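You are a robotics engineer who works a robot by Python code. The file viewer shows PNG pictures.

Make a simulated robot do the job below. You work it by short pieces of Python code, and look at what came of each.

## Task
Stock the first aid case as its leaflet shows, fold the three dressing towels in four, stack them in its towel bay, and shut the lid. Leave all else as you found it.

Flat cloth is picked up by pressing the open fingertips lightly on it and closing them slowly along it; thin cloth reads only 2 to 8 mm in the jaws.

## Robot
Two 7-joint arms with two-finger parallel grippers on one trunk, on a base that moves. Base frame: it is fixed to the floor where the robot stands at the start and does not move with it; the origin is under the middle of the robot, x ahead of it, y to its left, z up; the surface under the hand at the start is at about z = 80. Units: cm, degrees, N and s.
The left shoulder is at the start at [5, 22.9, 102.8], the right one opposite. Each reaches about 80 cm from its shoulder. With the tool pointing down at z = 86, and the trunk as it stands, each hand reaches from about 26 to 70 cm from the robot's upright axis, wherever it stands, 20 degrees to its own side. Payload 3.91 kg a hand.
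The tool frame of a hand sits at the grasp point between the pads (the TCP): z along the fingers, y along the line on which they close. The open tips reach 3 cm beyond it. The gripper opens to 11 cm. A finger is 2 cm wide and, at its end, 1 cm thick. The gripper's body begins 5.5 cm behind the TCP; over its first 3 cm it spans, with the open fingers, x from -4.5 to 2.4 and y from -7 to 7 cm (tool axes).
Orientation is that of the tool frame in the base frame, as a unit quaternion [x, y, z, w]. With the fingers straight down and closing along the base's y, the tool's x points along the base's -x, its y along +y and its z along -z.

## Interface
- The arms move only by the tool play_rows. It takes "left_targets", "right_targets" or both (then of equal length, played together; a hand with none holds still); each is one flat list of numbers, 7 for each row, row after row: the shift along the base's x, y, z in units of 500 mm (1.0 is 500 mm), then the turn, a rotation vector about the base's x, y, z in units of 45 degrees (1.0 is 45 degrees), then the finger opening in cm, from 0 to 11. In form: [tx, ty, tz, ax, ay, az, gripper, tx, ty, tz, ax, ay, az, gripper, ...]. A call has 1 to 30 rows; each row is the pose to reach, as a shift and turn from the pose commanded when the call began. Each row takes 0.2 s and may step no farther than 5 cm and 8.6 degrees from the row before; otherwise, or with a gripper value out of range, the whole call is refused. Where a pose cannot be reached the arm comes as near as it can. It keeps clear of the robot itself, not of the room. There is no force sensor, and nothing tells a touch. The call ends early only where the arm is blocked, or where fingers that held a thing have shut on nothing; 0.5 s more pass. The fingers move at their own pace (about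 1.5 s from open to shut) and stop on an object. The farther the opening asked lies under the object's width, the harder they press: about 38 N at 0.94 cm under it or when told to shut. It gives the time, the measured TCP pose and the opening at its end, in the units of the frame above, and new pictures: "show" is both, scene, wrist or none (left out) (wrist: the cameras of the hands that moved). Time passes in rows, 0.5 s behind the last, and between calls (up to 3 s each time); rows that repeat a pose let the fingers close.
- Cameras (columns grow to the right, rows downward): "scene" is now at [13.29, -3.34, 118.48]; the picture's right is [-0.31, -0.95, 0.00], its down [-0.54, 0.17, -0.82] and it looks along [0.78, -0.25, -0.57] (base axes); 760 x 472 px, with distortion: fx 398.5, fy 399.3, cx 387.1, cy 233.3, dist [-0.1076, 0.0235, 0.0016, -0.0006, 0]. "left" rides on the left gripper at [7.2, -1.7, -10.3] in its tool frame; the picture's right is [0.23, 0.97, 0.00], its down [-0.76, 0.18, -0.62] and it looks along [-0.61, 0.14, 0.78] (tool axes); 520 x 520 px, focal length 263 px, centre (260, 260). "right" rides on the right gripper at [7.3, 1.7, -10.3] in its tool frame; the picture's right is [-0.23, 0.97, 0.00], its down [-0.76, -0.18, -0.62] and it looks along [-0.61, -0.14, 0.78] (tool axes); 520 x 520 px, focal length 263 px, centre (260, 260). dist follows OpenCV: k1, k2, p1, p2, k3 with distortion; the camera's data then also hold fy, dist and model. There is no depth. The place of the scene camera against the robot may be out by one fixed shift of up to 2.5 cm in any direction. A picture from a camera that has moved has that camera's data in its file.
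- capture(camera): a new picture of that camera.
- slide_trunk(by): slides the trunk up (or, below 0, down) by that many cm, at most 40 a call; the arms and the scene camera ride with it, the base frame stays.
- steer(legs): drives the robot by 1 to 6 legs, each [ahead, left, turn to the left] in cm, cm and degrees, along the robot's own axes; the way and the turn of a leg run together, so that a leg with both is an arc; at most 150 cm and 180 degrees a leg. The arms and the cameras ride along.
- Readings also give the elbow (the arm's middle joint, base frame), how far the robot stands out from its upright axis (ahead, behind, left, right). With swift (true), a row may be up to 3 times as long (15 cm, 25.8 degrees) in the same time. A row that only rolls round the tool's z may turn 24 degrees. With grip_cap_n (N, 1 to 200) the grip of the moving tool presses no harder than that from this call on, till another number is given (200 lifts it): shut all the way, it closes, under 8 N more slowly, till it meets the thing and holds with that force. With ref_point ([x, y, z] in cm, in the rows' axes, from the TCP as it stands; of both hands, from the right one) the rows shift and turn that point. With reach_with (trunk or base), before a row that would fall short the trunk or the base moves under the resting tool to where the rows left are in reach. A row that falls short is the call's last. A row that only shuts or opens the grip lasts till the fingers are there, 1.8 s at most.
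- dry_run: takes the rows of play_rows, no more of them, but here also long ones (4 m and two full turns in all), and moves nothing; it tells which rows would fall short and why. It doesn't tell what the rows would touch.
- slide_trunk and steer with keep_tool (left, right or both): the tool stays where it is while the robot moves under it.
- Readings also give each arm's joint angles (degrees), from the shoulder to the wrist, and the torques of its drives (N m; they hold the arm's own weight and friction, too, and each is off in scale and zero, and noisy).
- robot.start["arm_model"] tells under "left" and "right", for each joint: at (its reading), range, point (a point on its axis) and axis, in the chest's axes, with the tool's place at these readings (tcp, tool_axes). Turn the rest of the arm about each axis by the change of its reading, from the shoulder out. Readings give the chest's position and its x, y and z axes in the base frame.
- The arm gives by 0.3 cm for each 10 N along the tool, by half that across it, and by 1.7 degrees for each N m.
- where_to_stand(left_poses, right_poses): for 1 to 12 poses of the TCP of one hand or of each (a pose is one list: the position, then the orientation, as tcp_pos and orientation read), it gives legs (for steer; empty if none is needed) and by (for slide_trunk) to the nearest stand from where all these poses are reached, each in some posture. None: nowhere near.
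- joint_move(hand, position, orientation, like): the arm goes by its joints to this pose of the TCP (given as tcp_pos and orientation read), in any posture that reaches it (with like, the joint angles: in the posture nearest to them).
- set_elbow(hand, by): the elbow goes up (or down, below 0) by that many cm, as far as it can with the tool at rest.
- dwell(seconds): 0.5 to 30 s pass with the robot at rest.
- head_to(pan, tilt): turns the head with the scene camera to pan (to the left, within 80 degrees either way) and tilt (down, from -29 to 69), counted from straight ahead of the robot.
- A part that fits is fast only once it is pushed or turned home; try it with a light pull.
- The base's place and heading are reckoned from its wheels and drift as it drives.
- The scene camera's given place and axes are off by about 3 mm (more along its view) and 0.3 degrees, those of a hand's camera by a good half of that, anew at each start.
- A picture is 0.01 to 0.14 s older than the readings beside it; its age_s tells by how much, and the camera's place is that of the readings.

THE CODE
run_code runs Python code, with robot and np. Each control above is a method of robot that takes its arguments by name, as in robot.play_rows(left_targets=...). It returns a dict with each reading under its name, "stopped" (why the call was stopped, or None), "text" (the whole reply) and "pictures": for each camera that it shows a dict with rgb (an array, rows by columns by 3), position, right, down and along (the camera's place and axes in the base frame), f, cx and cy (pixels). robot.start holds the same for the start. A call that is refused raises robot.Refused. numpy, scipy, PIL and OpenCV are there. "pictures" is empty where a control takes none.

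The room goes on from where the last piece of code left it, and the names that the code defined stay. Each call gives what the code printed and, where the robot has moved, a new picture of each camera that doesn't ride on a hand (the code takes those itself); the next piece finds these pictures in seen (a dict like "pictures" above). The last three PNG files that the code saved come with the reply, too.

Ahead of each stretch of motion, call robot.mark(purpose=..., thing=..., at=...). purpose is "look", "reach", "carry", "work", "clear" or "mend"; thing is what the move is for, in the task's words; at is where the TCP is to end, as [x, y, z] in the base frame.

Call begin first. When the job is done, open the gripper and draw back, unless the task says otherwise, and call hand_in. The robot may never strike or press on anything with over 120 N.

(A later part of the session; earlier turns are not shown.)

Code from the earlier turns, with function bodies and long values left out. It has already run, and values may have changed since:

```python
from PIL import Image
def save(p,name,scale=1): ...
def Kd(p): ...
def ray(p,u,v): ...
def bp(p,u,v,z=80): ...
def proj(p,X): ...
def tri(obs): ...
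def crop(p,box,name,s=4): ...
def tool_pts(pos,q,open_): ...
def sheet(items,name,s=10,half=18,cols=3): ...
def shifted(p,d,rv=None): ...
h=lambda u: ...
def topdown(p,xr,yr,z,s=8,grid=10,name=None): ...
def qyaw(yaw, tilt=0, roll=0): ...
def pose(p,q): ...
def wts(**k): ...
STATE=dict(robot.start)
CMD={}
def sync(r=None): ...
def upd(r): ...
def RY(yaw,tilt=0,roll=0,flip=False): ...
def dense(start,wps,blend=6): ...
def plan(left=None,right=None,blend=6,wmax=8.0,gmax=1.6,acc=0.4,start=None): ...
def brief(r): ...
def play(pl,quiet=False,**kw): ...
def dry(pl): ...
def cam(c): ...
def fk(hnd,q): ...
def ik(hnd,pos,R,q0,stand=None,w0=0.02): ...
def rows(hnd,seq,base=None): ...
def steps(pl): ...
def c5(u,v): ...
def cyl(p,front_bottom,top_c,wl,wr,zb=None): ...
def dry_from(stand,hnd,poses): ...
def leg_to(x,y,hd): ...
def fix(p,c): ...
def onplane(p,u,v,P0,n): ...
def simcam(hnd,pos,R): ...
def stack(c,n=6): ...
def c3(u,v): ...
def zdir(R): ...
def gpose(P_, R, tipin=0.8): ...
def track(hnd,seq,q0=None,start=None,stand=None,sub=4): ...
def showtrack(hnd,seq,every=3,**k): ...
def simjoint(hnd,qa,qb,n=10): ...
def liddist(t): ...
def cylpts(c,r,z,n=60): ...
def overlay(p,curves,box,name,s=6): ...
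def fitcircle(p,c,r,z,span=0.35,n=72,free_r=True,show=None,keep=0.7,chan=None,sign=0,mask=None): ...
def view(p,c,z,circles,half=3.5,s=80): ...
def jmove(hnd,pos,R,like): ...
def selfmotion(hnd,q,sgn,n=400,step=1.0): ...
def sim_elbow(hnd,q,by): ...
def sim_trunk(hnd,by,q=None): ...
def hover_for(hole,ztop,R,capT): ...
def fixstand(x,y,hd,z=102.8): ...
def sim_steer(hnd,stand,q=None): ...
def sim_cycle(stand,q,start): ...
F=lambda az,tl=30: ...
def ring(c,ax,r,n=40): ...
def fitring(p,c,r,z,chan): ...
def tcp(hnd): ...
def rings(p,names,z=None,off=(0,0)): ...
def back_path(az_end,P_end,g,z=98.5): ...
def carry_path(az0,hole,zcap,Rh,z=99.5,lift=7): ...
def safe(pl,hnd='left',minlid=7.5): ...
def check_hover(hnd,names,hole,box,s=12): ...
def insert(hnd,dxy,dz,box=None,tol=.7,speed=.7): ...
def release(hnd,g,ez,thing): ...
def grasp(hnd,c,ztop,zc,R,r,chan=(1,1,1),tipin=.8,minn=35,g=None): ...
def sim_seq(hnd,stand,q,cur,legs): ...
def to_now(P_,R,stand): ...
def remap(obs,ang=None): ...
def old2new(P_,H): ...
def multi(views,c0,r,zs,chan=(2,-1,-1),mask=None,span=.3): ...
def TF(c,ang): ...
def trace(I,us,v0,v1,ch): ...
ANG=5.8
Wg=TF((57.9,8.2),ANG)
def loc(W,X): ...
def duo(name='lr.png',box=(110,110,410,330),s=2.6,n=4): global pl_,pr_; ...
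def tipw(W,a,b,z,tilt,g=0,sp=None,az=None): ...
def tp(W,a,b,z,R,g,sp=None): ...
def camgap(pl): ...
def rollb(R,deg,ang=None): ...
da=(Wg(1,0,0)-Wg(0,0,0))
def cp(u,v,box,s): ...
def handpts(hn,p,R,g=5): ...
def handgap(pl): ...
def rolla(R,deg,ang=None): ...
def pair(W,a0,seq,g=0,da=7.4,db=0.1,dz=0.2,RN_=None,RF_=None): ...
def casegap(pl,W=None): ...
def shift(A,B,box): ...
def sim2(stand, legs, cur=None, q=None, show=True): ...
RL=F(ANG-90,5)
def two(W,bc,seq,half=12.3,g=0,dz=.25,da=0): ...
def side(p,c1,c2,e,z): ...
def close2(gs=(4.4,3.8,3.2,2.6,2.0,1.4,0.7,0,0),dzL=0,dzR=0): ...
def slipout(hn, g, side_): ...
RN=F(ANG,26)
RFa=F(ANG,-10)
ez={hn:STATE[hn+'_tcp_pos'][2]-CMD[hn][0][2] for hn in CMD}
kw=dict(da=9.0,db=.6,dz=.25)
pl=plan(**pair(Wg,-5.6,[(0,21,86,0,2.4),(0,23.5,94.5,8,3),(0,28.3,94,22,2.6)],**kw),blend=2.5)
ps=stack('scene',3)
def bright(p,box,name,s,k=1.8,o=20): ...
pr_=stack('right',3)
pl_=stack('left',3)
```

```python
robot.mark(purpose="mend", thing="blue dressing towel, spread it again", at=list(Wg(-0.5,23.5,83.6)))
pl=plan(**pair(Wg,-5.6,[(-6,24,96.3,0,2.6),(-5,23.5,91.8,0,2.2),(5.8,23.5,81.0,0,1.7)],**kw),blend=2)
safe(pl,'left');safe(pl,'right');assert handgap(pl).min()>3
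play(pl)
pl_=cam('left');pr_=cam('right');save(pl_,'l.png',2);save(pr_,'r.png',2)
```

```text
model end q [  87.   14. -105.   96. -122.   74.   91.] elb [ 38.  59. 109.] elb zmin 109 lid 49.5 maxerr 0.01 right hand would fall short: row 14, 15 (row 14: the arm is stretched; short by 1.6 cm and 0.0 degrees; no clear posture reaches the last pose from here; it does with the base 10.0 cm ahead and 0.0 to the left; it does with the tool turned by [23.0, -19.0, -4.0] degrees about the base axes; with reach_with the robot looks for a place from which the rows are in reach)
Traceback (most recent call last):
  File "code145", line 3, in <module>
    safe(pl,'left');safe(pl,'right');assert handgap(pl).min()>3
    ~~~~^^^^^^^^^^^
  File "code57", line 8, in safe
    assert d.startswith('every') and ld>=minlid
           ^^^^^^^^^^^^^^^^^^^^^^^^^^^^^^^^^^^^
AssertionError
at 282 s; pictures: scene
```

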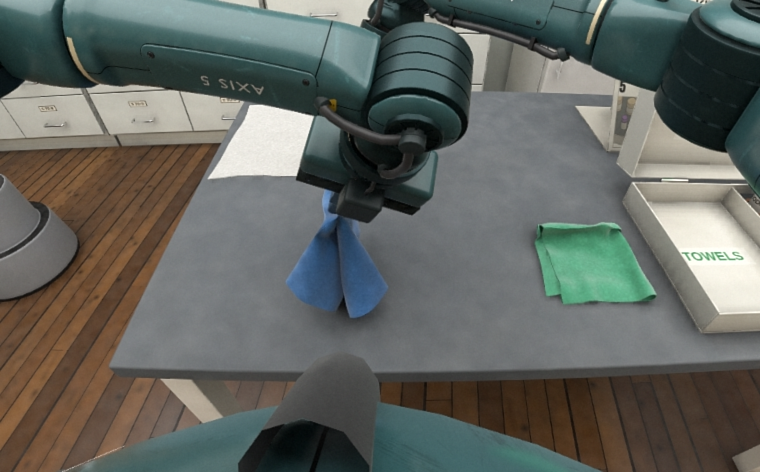

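```python
RN2=F(ANG,34);RF2=F(ANG,-2)
pl=plan(**pair(Wg,-5.6,[(-6.3,23.5,96.3,0,2.6),(-5.5,22.5,91.8,0,2.2),(5.3,22.5,81.1,0,1.7)],RN_=RN2,RF_=RF2,**kw),blend=2)
safe(pl,'left');safe(pl,'right');assert handgap(pl).min()>3
play(pl)
pl_=cam('left');pr_=cam('right');save(pl_,'l.png',2);save(pr_,'r.png',2)
```

```text
model end q [  88.   11. -109.  101. -131.   75.  101.] elb [ 39.  57. 109.] elb zmin 109 lid 50.2 maxerr 0.01 every row is in reach
model end q [  88.   -6. -109.   35.  -74.   79.   39.] elb [ 43.  13. 109.] elb zmin 109 lid 36.3 maxerr 0.02 every row is in reach
rows 15
t=285.1 stopped=None
 left: [53.65, 30.41, 83.64] err [-0.01  0.03  0.05] rot 0.2 open 0.3 J [90.8, 10.0, -111.8, 100.6, -129.3, 72.9, 103.1] elb [38.7, 56.89, 110.38]
 right: [64.22, 32.13, 84.32] err [-0.11  0.06 -0.03] rot 0.3 open 0.23 J [88.2, -5.2, -108.6, 36.2, -74.9, 79.4, 40.0] elb [43.1, 12.39, 109.18]
 base [5.64, 26.8, 5.7] chest [5.73, 26.91, 110.75]
at 285 s; pictures: scene, l.png, r.png
```

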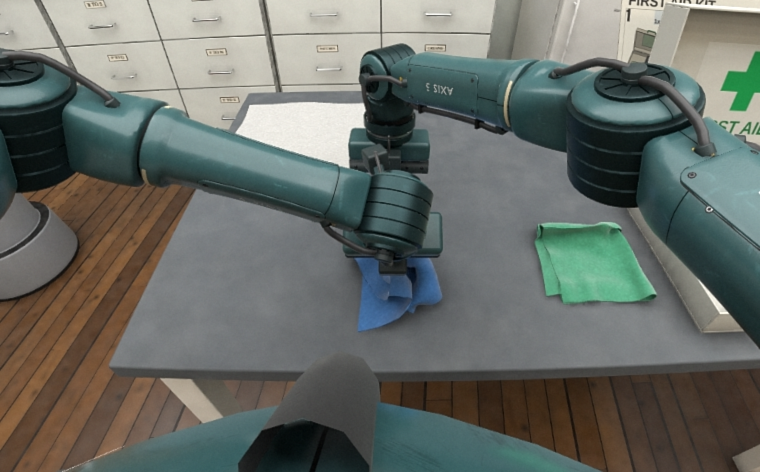

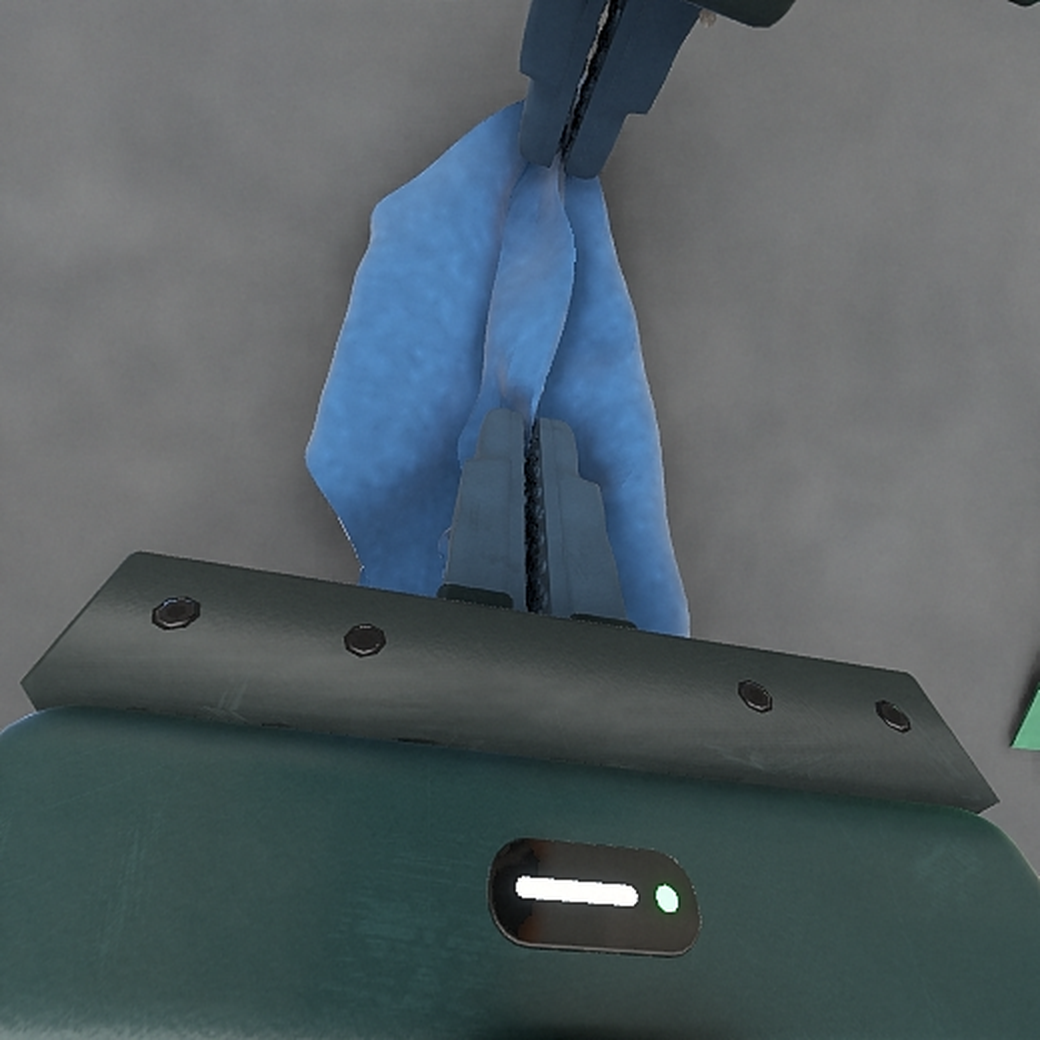

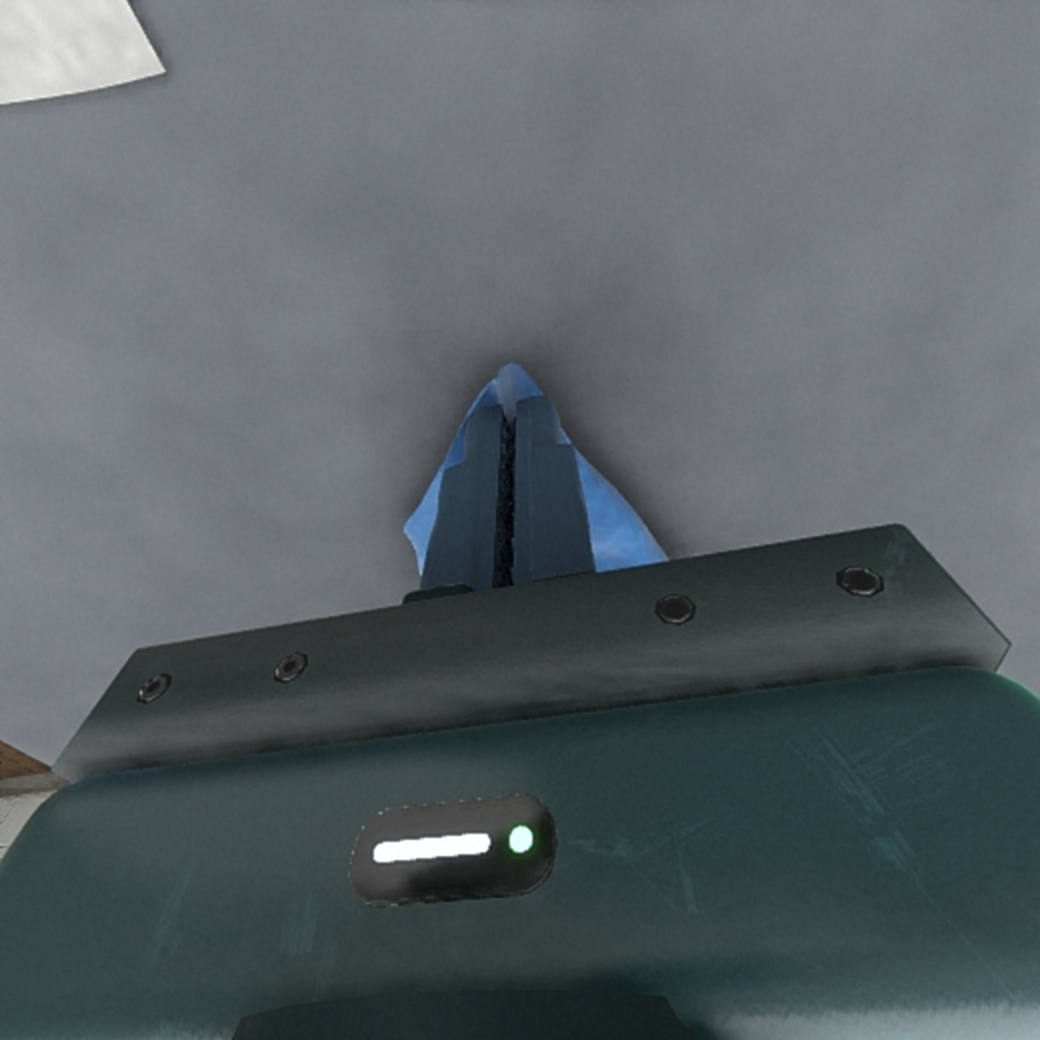

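```python
ps=stack('scene',3);bright(ps,(335,235,465,345),'c.png',9,1.7,15)
```

```text
at 285 s; pictures: c.png
```

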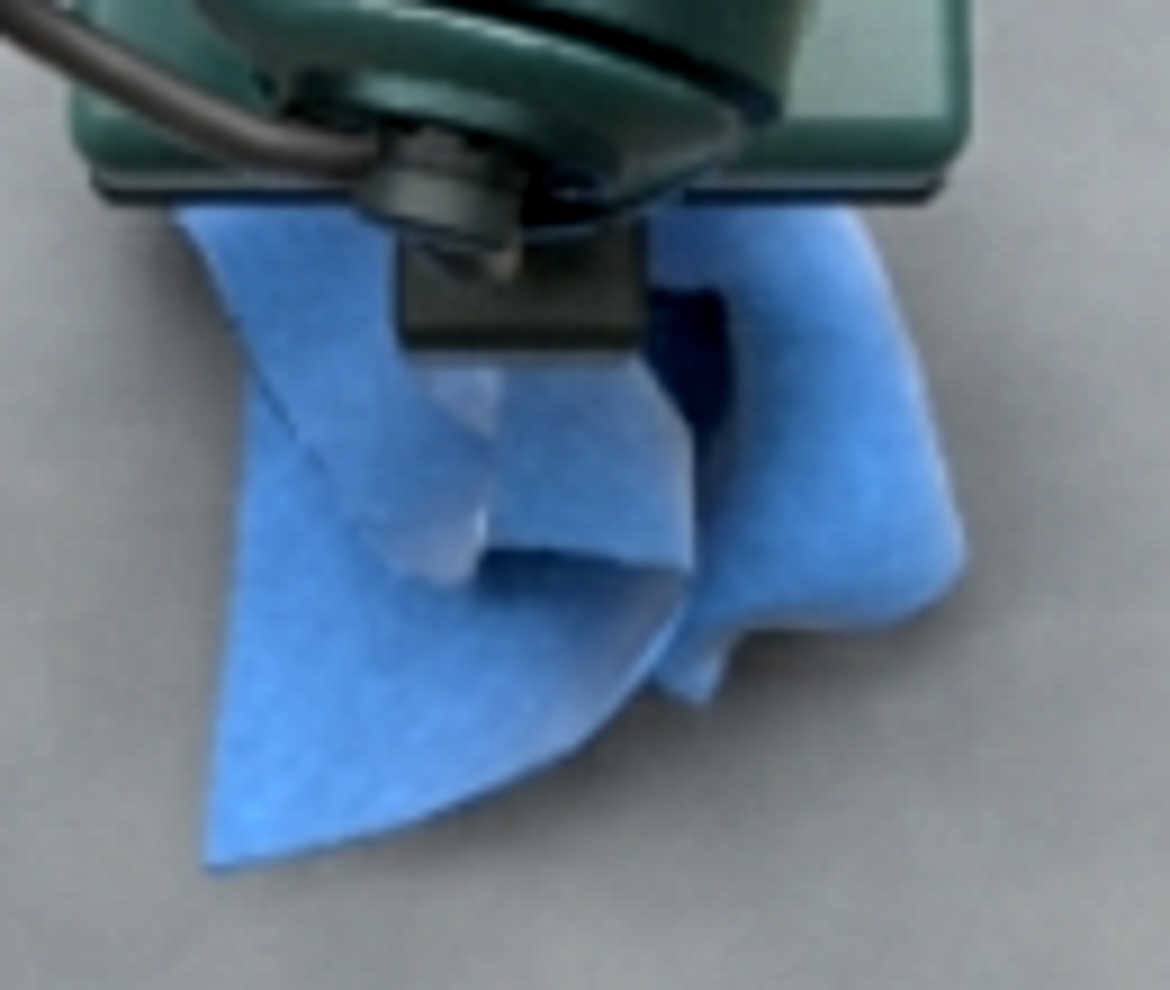

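```python
C=loc(Wg,bp(ps,*cp(205,868,(335,235),9),79.8));print(C,[loc(Wg,bp(ps,*cp(u,v,(335,235),9),z)) for u,v,z in((250,380,79.8),(570,750,80),(440,580,81))])
cl,cr=CMD['left'],CMD['right']
st={'left':[cl[0],cl[1],1.9],'right':[cr[0],cr[1],1.8]}
p2=plan(left=[tp(Wg,-2,22.7,86.5,F(ANG,30),3,2.6),tp(Wg,-7,25,88,F(ANG-55,15),3.8),tp(Wg,C[0]+3.3,C[1]-1.7,84.2,RL,3.8,3)],right=[tp(Wg,8,22.5,86.8,F(ANG,0),3,2.6),tp(Wg,3,10,91,F(ANG+45,15),4.5),tp(Wg,-5,4,93,F(ANG+90,35),6)],start=st,blend=2.5)
pl={hn:[tuple(st[hn])]+p2[hn] for hn in st}
print(handgap(pl),casegap(pl));safe(pl,'left');safe(pl,'right');assert handgap(pl).min()>3
robot.mark(purpose="mend", thing="blue dressing towel, free corner", at=list(pl['left'][-1][0]-[0,0,4]))
play(pl)
pl_=cam('left');pr_=cam('right');save(pl_,'l.png',2);save(pr_,'r.png',2)
```

```text
[-12.89  26.49  79.8 ] [array([-4.25, 26.25, 79.8 ]), array([-11.08,  21.4 ,  80.  ]), array([-8.87, 23.26, 81.  ])]
[ 5.1  4.9  4.6  4.5  3.7  2.7  2.3  3.5  4.5  5.4  6.4  7.5  8.5  9.6 10.9 11.9 12.4 12.6] {'left': array([35.7, 36.2, 38.9, 54.5, 55.8, 39.2]), 'right': array([19. , 20.1, 24. , 34.5, 33.6, 19.9])}
model end q [  96.   20. -106.  103.  -86.   70.   -7.] elb [ 37.  62. 114.] elb zmin 110 lid 50.2 maxerr 0.01 every row is in reach
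model end q [ 94.  64. -95. 103. -60.  68. -57.] elb [ 31. -21. 112.] elb zmin 109 lid 24.7 maxerr 0.01 every row is in reach
Traceback (most recent call last):
  File "code148", line 6, in <module>
    print(handgap(pl),casegap(pl));safe(pl,'left');safe(pl,'right');assert handgap(pl).min()>3
                                                                           ^^^^^^^^^^^^^^^^^^^
AssertionError
at 285 s; pictures: scene
```

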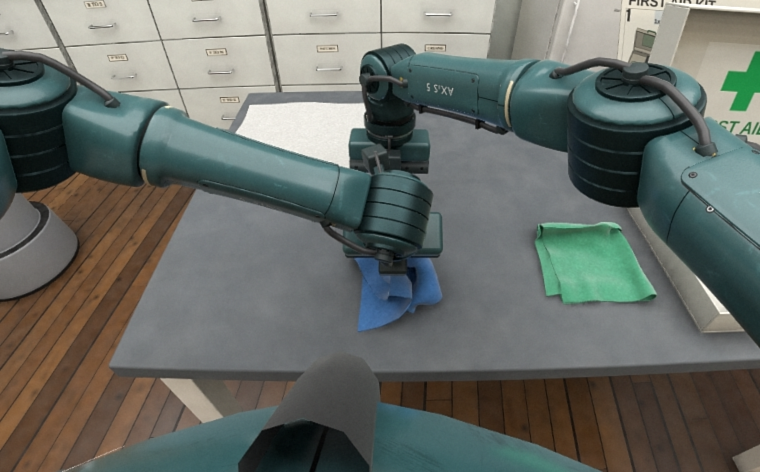

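```python
p2=plan(left=[tp(Wg,-2.5,22.7,86.5,F(ANG,33),3,2.6),tp(Wg,-8,26,88,F(ANG-45,22),3.8),tp(Wg,C[0]+3.3,C[1]-1.7,84.2,RL,3.8,3)],right=[tp(Wg,8.3,22.3,86.8,F(ANG,-1),3,2.6),tp(Wg,5,9,91,F(ANG+35,12),4.5),tp(Wg,-5,4,93,F(ANG+90,35),6)],start=st,blend=2.5)
pl={hn:[tuple(st[hn])]+p2[hn] for hn in st}
print(handgap(pl));safe(pl,'left');safe(pl,'right');assert handgap(pl).min()>3
robot.mark(purpose="mend", thing="blue dressing towel, free corner", at=list(pl['left'][-1][0]-[0,0,4]))
play(pl)
pl_=cam('left');pr_=cam('right');save(pl_,'l.png',2);save(pr_,'r.png',2)
```

```text
[ 5.1  5.3  5.8  6.3  5.9  5.7  6.3  8.1 10.1 11.  11.2 11.3 11.4 11.7 12.4 12.6 12.6 12.6]
model end q [  99.   19. -109.  103.  -84.   68.   -8.] elb [ 37.  61. 115.] elb zmin 110 lid 50.2 maxerr 0.01 every row is in reach
model end q [ 94.  64. -94. 103. -60.  68. -57.] elb [ 31. -21. 112.] elb zmin 109 lid 24.7 maxerr 0.01 every row is in reach
rows 18
t=289.7 stopped=None
 left: [45.86, 32.11, 87.19] err [ 0.03 -0.04  0.  ] rot 0.1 open 3.7 J [98.1, 18.7, -108.1, 103.0, -84.9, 68.4, -7.9] elb [37.1, 61.3, 114.6]
 right: [52.63, 10.02, 95.44] err [-0.07  0.06 -0.02] rot 0.3 open 6.07 J [93.2, 64.1, -94.1, 103.3, -60.1, 67.2, -57.0] elb [31.09, -20.7, 111.71]
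 base [5.64, 26.8, 5.7] chest [5.73, 26.88, 111.04]
at 290 s; pictures: scene, l.png, r.png
```

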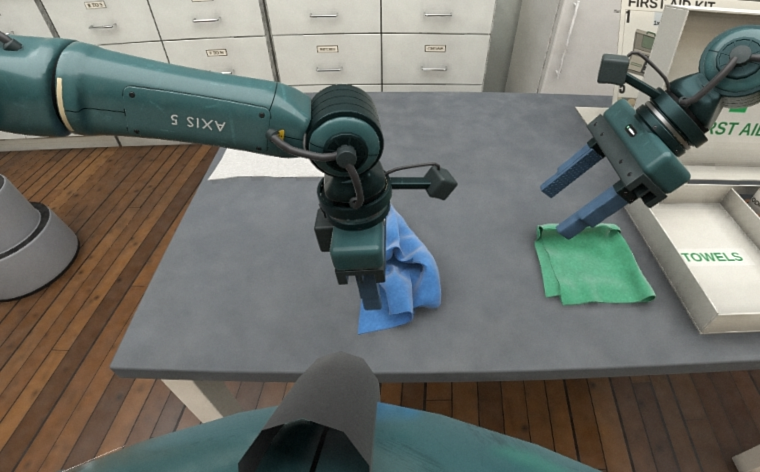

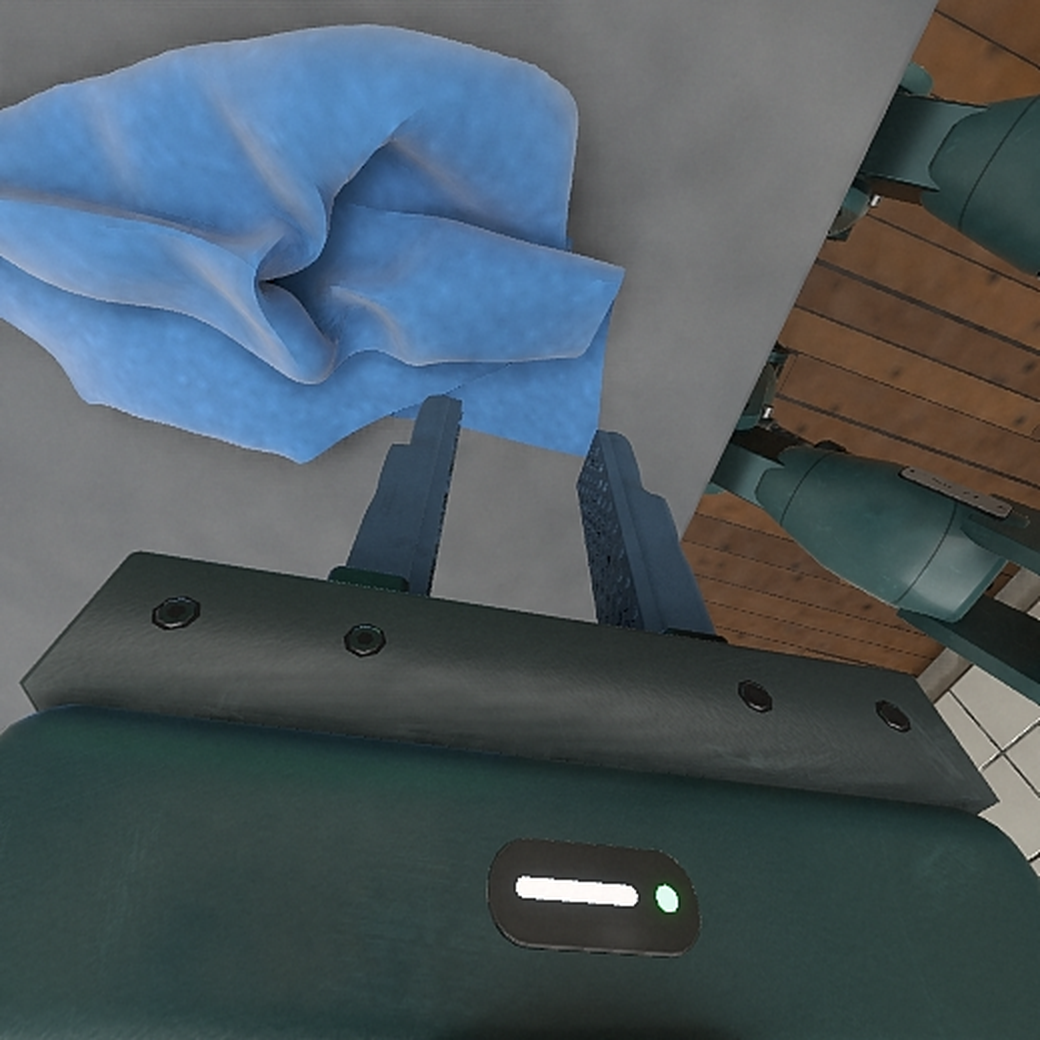

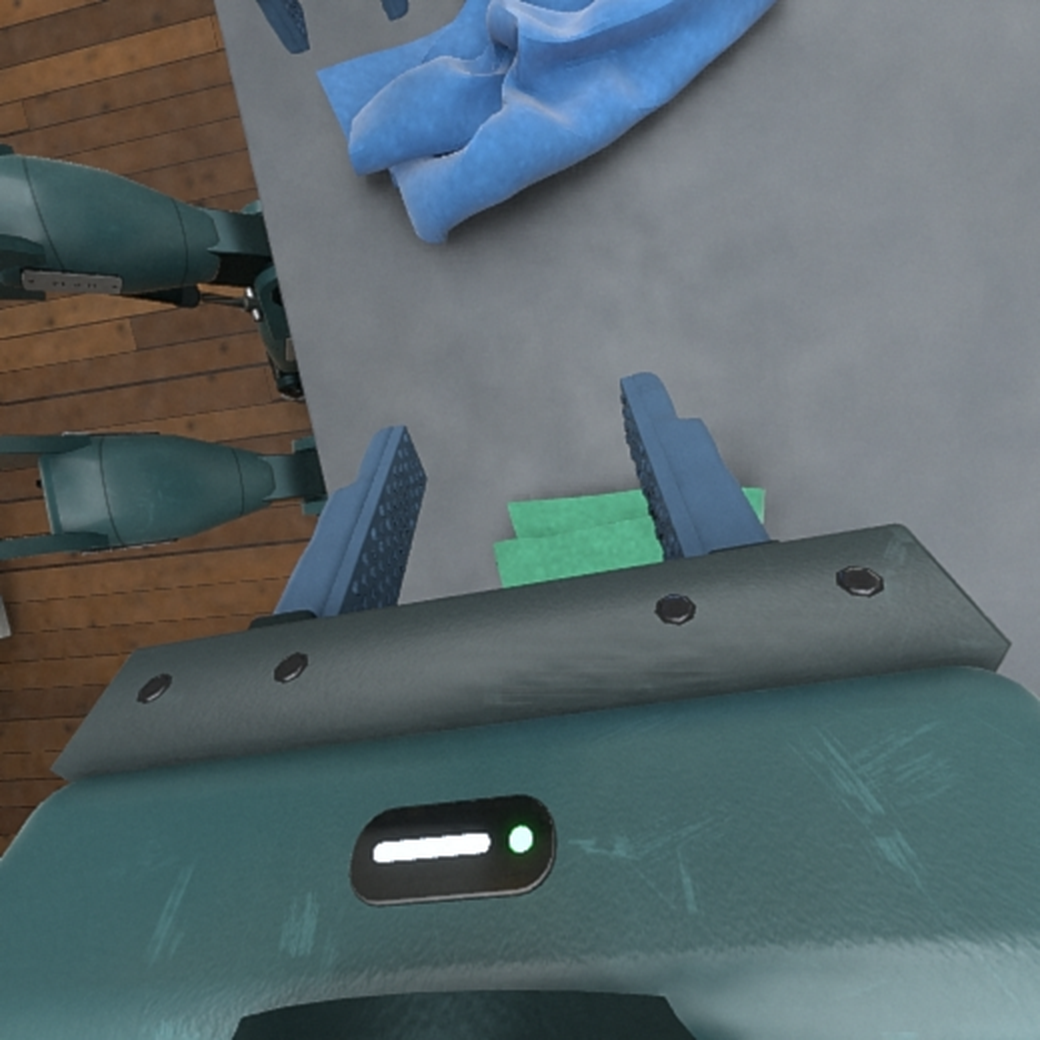

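```python
P_=[loc(Wg,bp(pl_,h(u),h(v),z)) for u,v,z in((596,458,79.8),(465,427,79.8),(395,415,79.8),(465,387,80),(510,364,80),(585,355,81))];print(P_)
X,e=tri([(pl_,h(596),h(458)),(pr_,h(317),h(72))]);print(loc(Wg,X),e)
ca,cb=P_[0][0]+3.0,(P_[0][1]+P_[1][1])/2-.65
pl=plan(left=[tp(Wg,ca,cb,81.5,RL,3.7,2),tp(Wg,ca,cb,79.55,RL,3.7,1.0)])
play(pl)
ez=STATE['left_tcp_pos'][2]-CMD['left'][0][2];assert ez>.1
c=CMD['left'];play({'left':[(c[0]+[0,0,ez-.38],c[1],g) for g in(3.1,2.5,1.9,1.3,.7,0,0)]})
pl_=cam('left');save(pl_,'l.png',2)
```

```text
[array([-13.  ,  26.66,  79.8 ]), array([-7.86, 26.48, 79.8 ]), array([-5.3 , 26.57, 79.8 ]), array([-7.6, 24.9, 80. ]), array([-8.97, 23.77, 80.  ]), array([-11.18,  22.66,  81.  ])]
[-13.13  26.5   80.11] [0.22, 0.22]
rows 5
t=291.0 stopped=None
 left: [45.3, 33.26, 82.9] err [-0.01  0.02  0.36] rot 0.1 open 3.7 J [95.1, 19.3, -112.6, 103.5, -89.3, 63.6, -7.2] elb [37.09, 61.71, 112.8]
 right: [52.61, 10.02, 95.52] err [-0.09  0.06  0.06] rot 0.3 open 6.07 J [93.4, 64.1, -94.0, 103.3, -60.1, 67.4, -56.8] elb [31.09, -20.71, 111.61]
 base [5.63, 26.8, 5.7] chest [5.67, 26.89, 110.86]
rows 7
t=293.5 stopped=None
 left: [45.38, 33.21, 82.89] err [ 0.07 -0.03  0.37] rot 0.2 open 0.23 J [95.1, 19.3, -112.5, 103.5, -89.5, 63.6, -7.1] elb [37.1, 61.71, 112.7]
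 right: [52.62, 10.01, 95.48] err [-0.08  0.05  0.02] rot 0.3 open 6.07 J [93.4, 64.1, -94.0, 103.3, -60.1, 67.4, -56.8] elb [31.09, -20.71, 111.61]
 base [5.64, 26.8, 5.7] chest [5.69, 26.88, 110.84]
at 294 s; pictures: scene, l.png
```

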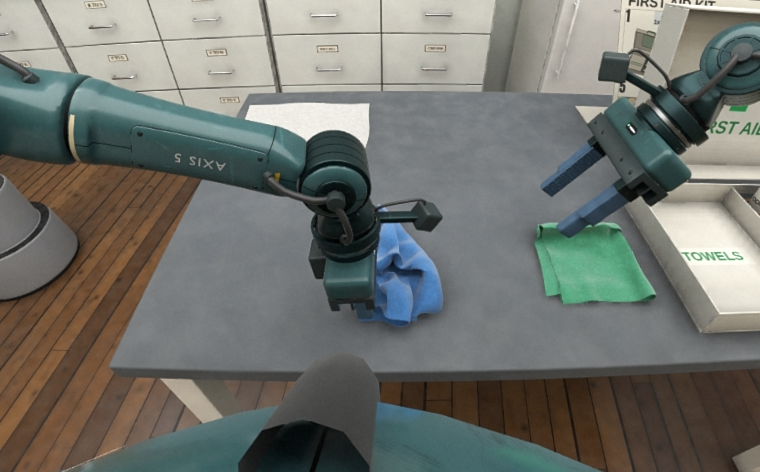

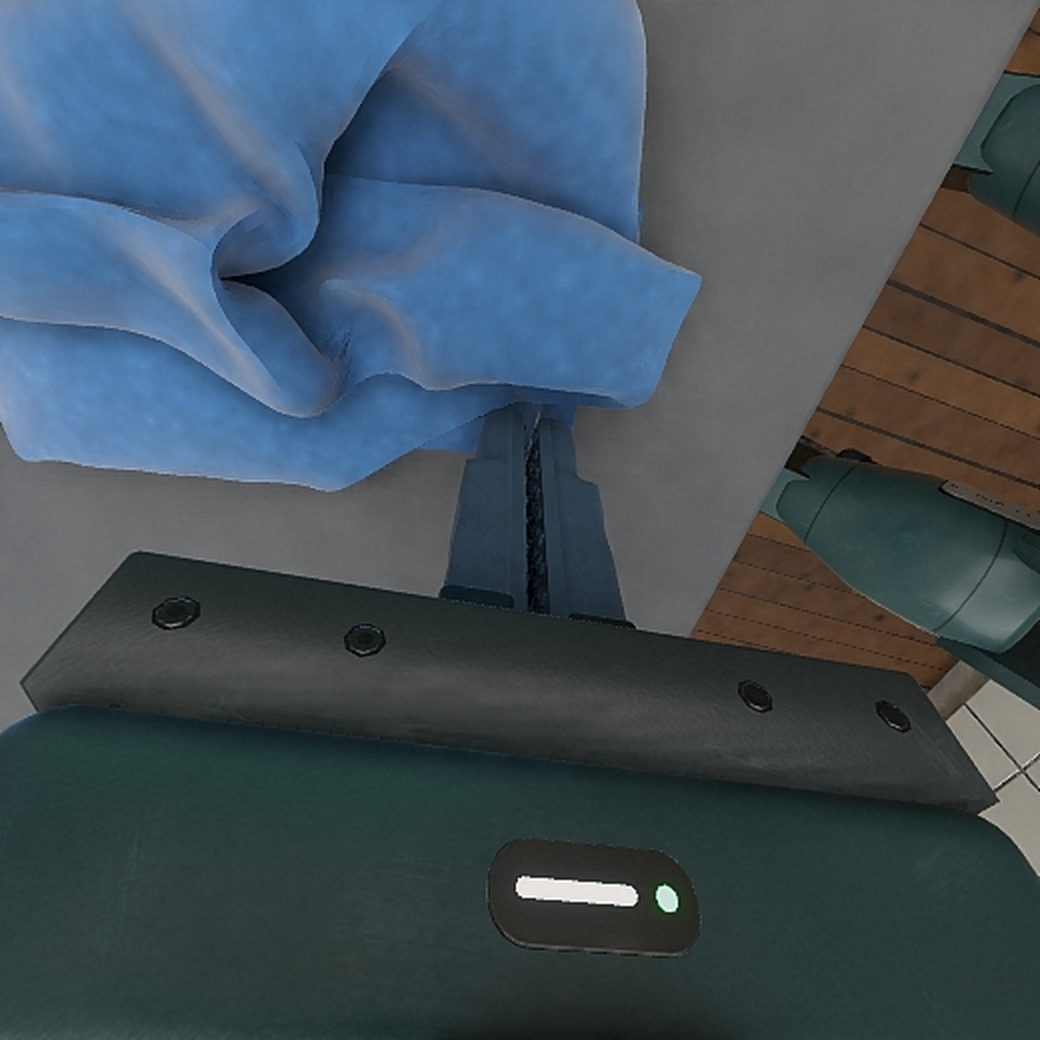

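```python
pl=plan(left=[tp(Wg,-9.5,28.5,86,F(ANG-90,10),0,2.4),tp(Wg,-5,28,103,F(ANG-90,40),0,4),tp(Wg,-4,28,119,F(ANG-90,68),0,3.5)])
t=showtrack('left',pl['left'],3);safe(pl,'left')
robot.mark(purpose="mend", thing="blue dressing towel, hang from one corner", at=list(pl['left'][-1][0]))
play(pl)
pl_=cam('left');pr_=cam('right');save(pl_,'l.png',2);save(pr_,'r.png',2);ps=stack('scene',3);save(ps,'s.png',2)
```

```text
0 tcp [45. 34. 84.] q [  96.   21. -112.  105.  -89.   64.   -8.] elb [ 37.  62. 113.] err 0.02
3 tcp [46. 36. 90.] q [ 101.   30. -107.  109.  -82.   65.  -14.] elb [ 34.  67. 116.] err 0.02
6 tcp [ 49.  37. 101.] q [102.  42. -93. 106. -65.  63. -30.] elb [ 30.  72. 116.] err 0.0
9 tcp [ 50.  38. 112.] q [101.  47. -81. 100. -49.  62. -39.] elb [ 28.  73. 115.] err 0.01
12 tcp [ 51.  38. 120.] q [ 99.  47. -72.  95. -38.  60. -43.] elb [ 28.  74. 115.] err 0.0
model end q [ 99.  47. -72.  95. -38.  60. -43.] elb [ 28.  74. 115.] elb zmin 113 lid 54.3 maxerr 0.02 every row is in reach
rows 13
t=296.6 stopped=None
 left: [50.78, 38.52, 120.17] err [-0.03  0.1   0.05] rot 0.2 open 0.23 J [98.3, 47.1, -71.2, 94.8, -38.5, 60.0, -42.2] elb [28.2, 73.81, 114.69]
 right: [52.65, 10.03, 95.46] err [-0.05  0.07  0.  ] rot 0.2 open 6.07 J [93.4, 64.1, -94.0, 103.3, -60.1, 67.4, -56.7] elb [31.09, -20.71, 111.61]
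 base [5.64, 26.8, 5.7] chest [5.74, 26.9, 110.82]
at 298 s; pictures: scene, l.png, r.png, s.png
```

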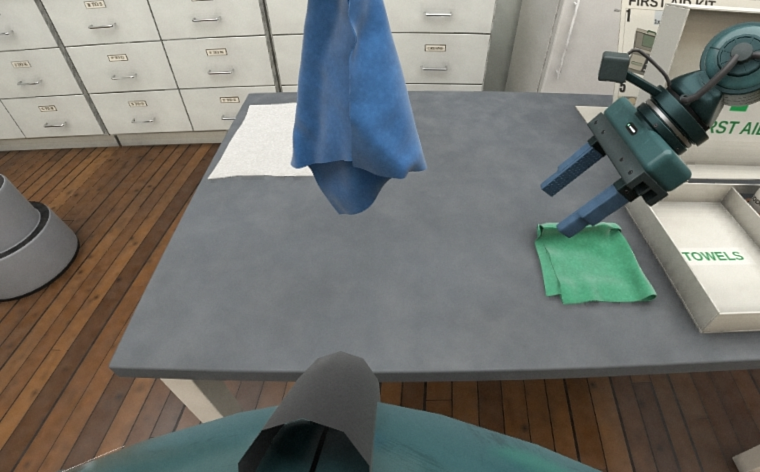

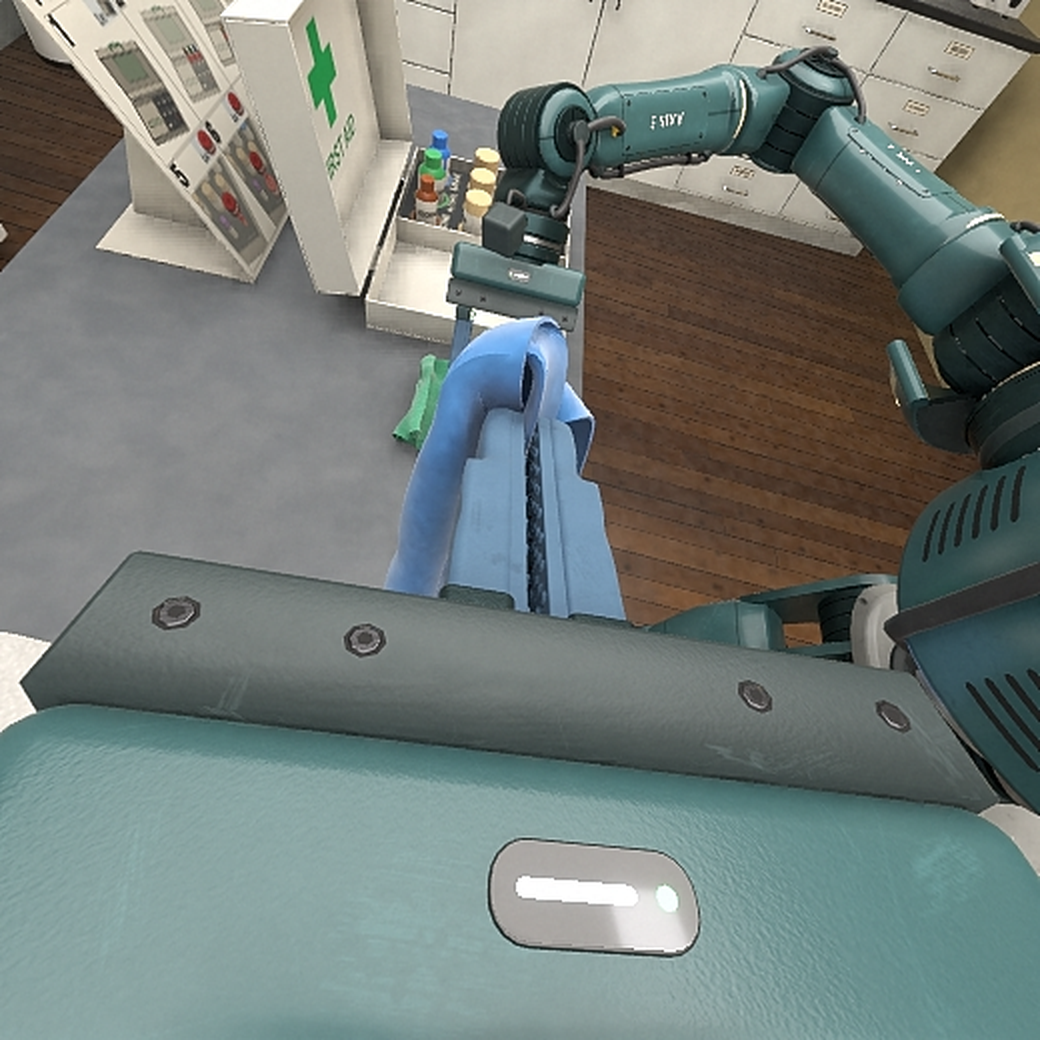

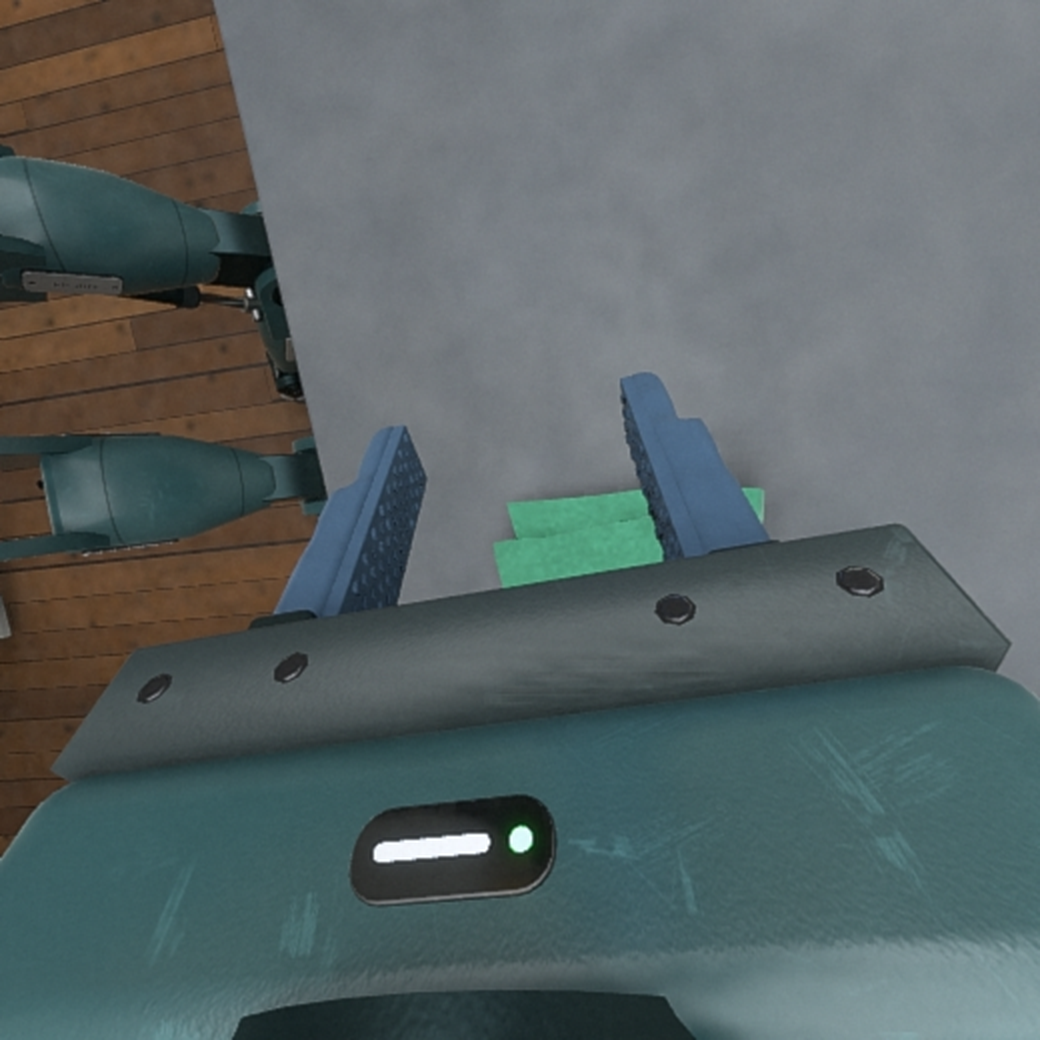

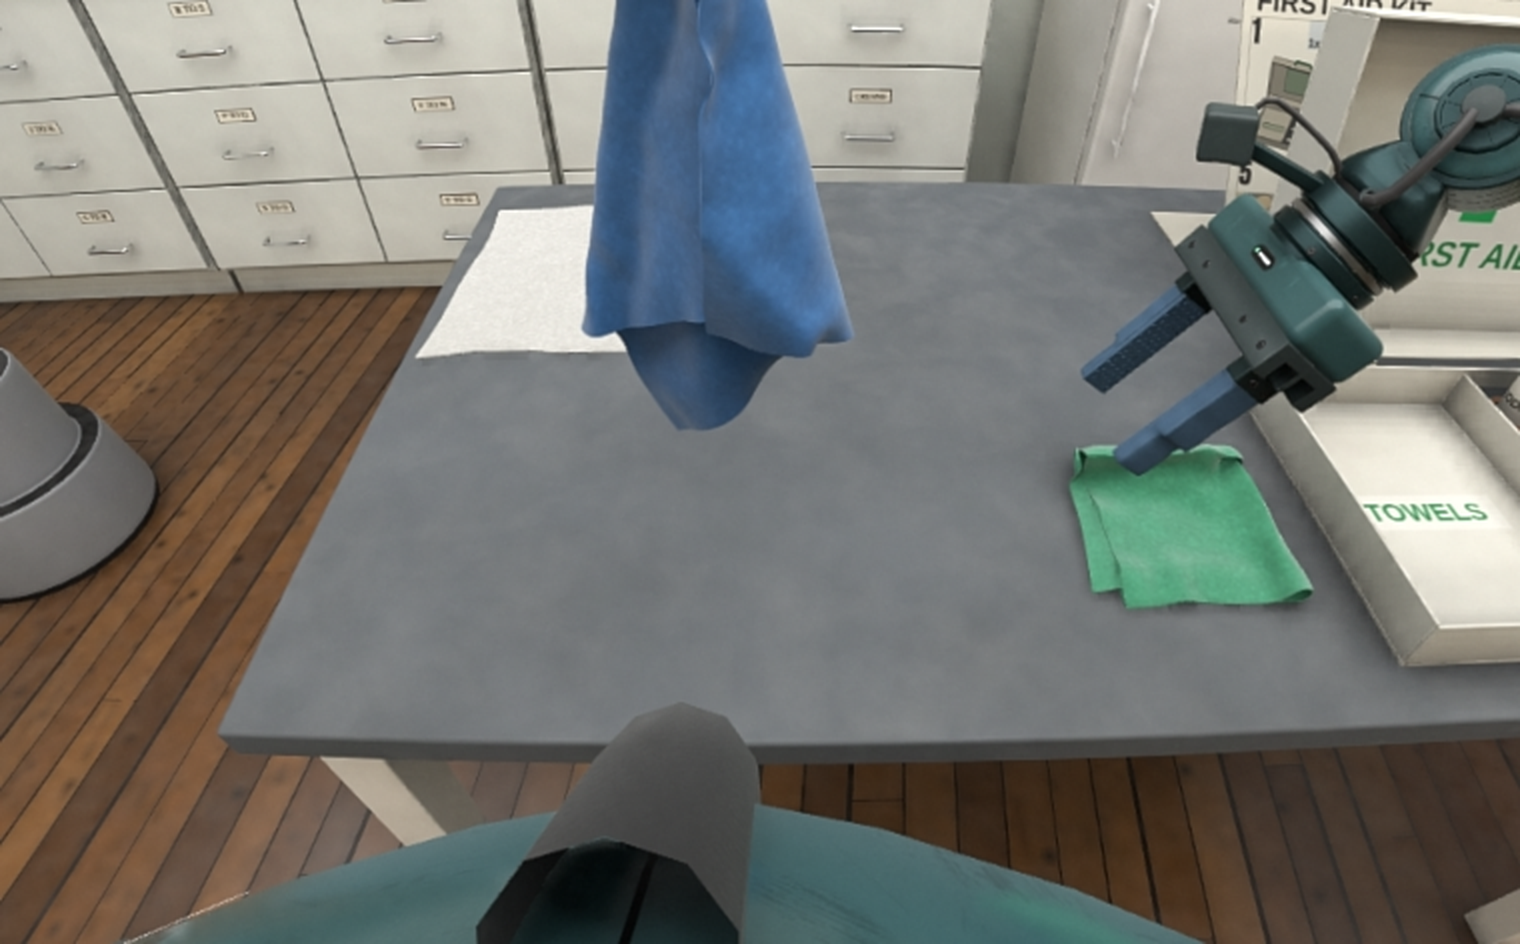

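```python
bright(ps,(270,0,450,230),'c.png',5,1.7,15);pl_=stack('left',3);bright(pl_,(180,140,320,310),'l.png',6,1.2,0)
print(loc(Wg,ps['position']))
for n_,u,v in(('corner',707,335),('rfold',852,337),('hem',808,356),('lfold',585,332),('bottom',700,429)):
    print(n_,[loc(Wg,onplane(ps,h(u),h(v),Wg(a,0,0),da)) for a in(-10,-6,-2)])
for o in ([(ps,h(852),h(337)),(pl_,h(593),h(420))],[(ps,h(808),h(356)),(pl_,h(593),h(420))],[(ps,h(707),h(335)),(pl_,h(583),h(478))]):
    X,e=tri(o);print(loc(Wg,X),e)
```

```text
[-39.21  22.7  123.47]
corner [array([-10.  ,  25.8 , 102.54]), array([-6.  , 26.23, 99.67]), array([-2.  , 26.65, 96.81])]
rfold [array([-10.  ,  19.32, 102.45]), array([-6.  , 18.86, 99.57]), array([-2.  , 18.4 , 96.69])]
hem [array([-10.  ,  21.26, 101.38]), array([-6.  , 21.06, 98.35]), array([-2.  , 20.87, 95.33])]
lfold [array([-10.  ,  31.27, 102.73]), array([-6.  , 32.44, 99.89]), array([-2.  , 33.61, 97.05])]
bottom [array([-10.  ,  26.48,  96.87]), array([-6.  , 27.  , 93.23]), array([-2.  , 27.52, 89.59])]
[-10.94  17.45 105.4 ] [2.79, 2.79]
[-11.27  18.63 105.49] [3.74, 3.74]
[-10.82  22.82 105.73] [3.47, 3.47]
at 300 s; pictures: c.png, l.png
```

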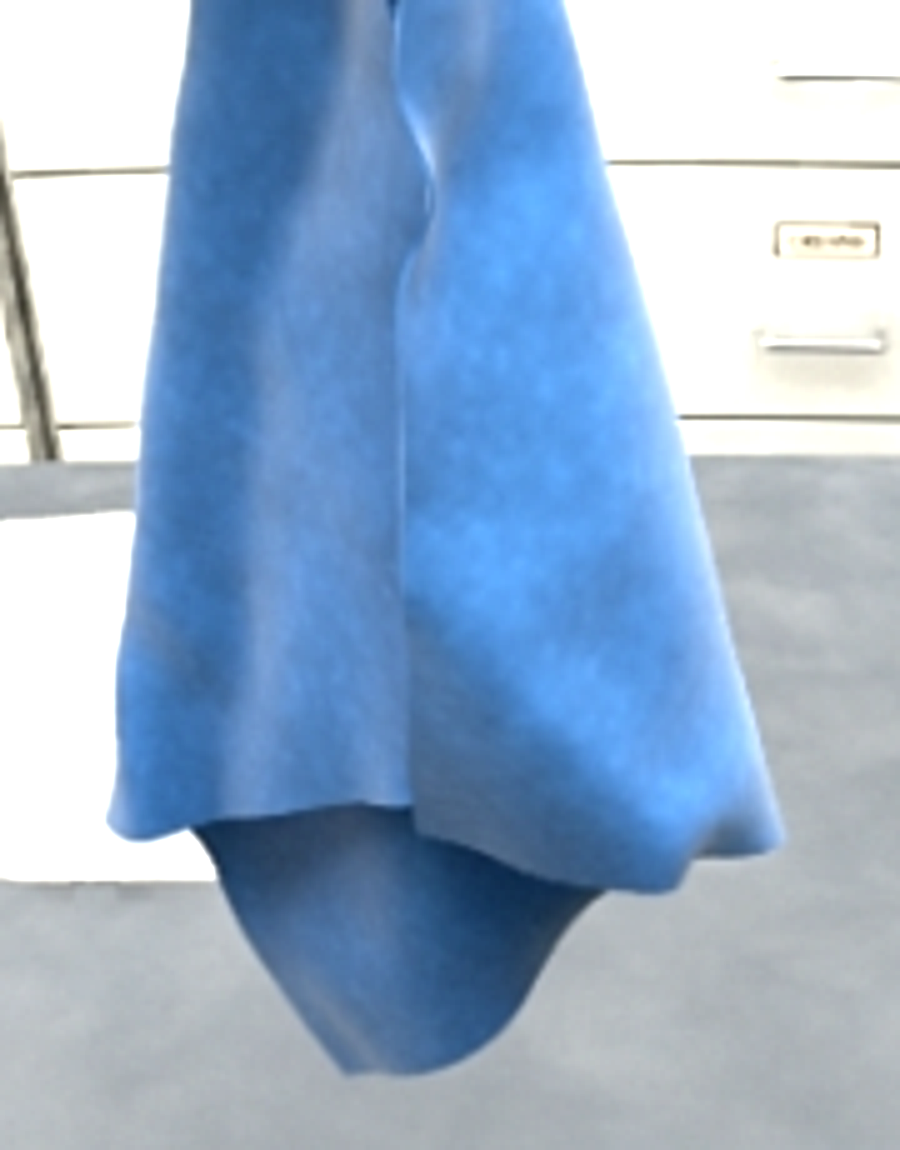

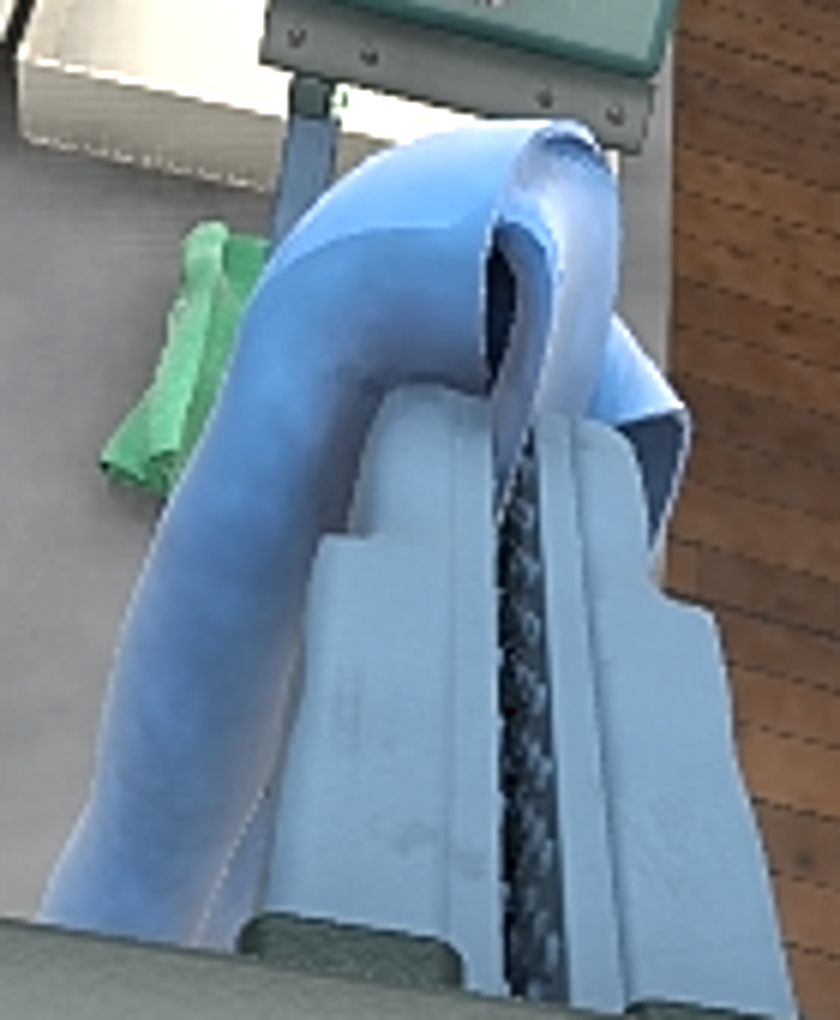

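```python
pl=plan(left=[tp(Wg,-4,28,127,F(ANG-90,68),0,2)],right=[tp(Wg,-7,12,100,F(ANG+90,115),5)])
t=showtrack('right',pl['right'],3);safe(pl,'left');safe(pl,'right');print(casegap(pl))
play(pl)
pr_=stack('right',2);save(pr_,'r.png',2);ps=stack('scene',2);save(ps,'s.png',2)
```

```text
0 tcp [53. 10. 96.] q [ 92.  64. -93. 103. -57.  66. -59.] elb [ 31. -21. 111.] err 0.0
3 tcp [52. 12. 96.] q [ 81.  68. -88. 101. -36.  58. -77.] elb [ 29. -22. 109.] err 0.0
6 tcp [51. 14. 97.] q [ 67.  67. -81.  99. -13.  56. -97.] elb [ 29. -22. 106.] err 0.0
9 tcp [50. 16. 98.] q [  54.   61.  -75.   97.    7.   61. -116.] elb [ 29. -20. 102.] err 0.0
11 tcp [50. 17. 99.] q [  49.   57.  -72.   96.   14.   65. -122.] elb [ 30. -19.  99.] err 0.0
model end q [107.  42. -69.  85. -37.  67. -37.] elb [ 29.  72. 119.] elb zmin 115 lid 73.2 maxerr 0.01 every row is in reach
model end q [  49.   57.  -72.   96.   14.   65. -122.] elb [ 30. -19.  99.] elb zmin 99 lid 22.4 maxerr 0.0 every row is in reach
{'left': array([57.9, 58.4, 59.7, 73.9, 73.5, 51.3]), 'right': array([ 7.9,  9.2, 17.4, 24.2, 24.2, 17.5])}
rows 12
t=303.0 stopped=None
 left: [50.85, 38.47, 128.1] err [ 0.04  0.05 -0.02] rot 0.2 open 0.23 J [107.8, 41.7, -70.2, 84.6, -36.2, 67.0, -37.4] elb [29.31, 71.69, 118.91]
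 right: [50.04, 16.76, 98.72] err [ 0.04  0.03 -0.01] rot 0.3 open 5.17 J [48.6, 57.5, -71.8, 95.8, 14.6, 64.6, -122.6] elb [29.71, -18.9, 99.09]
 base [5.64, 26.8, 5.7] chest [5.74, 26.89, 110.75]
at 303 s; pictures: scene, r.png, s.png
```

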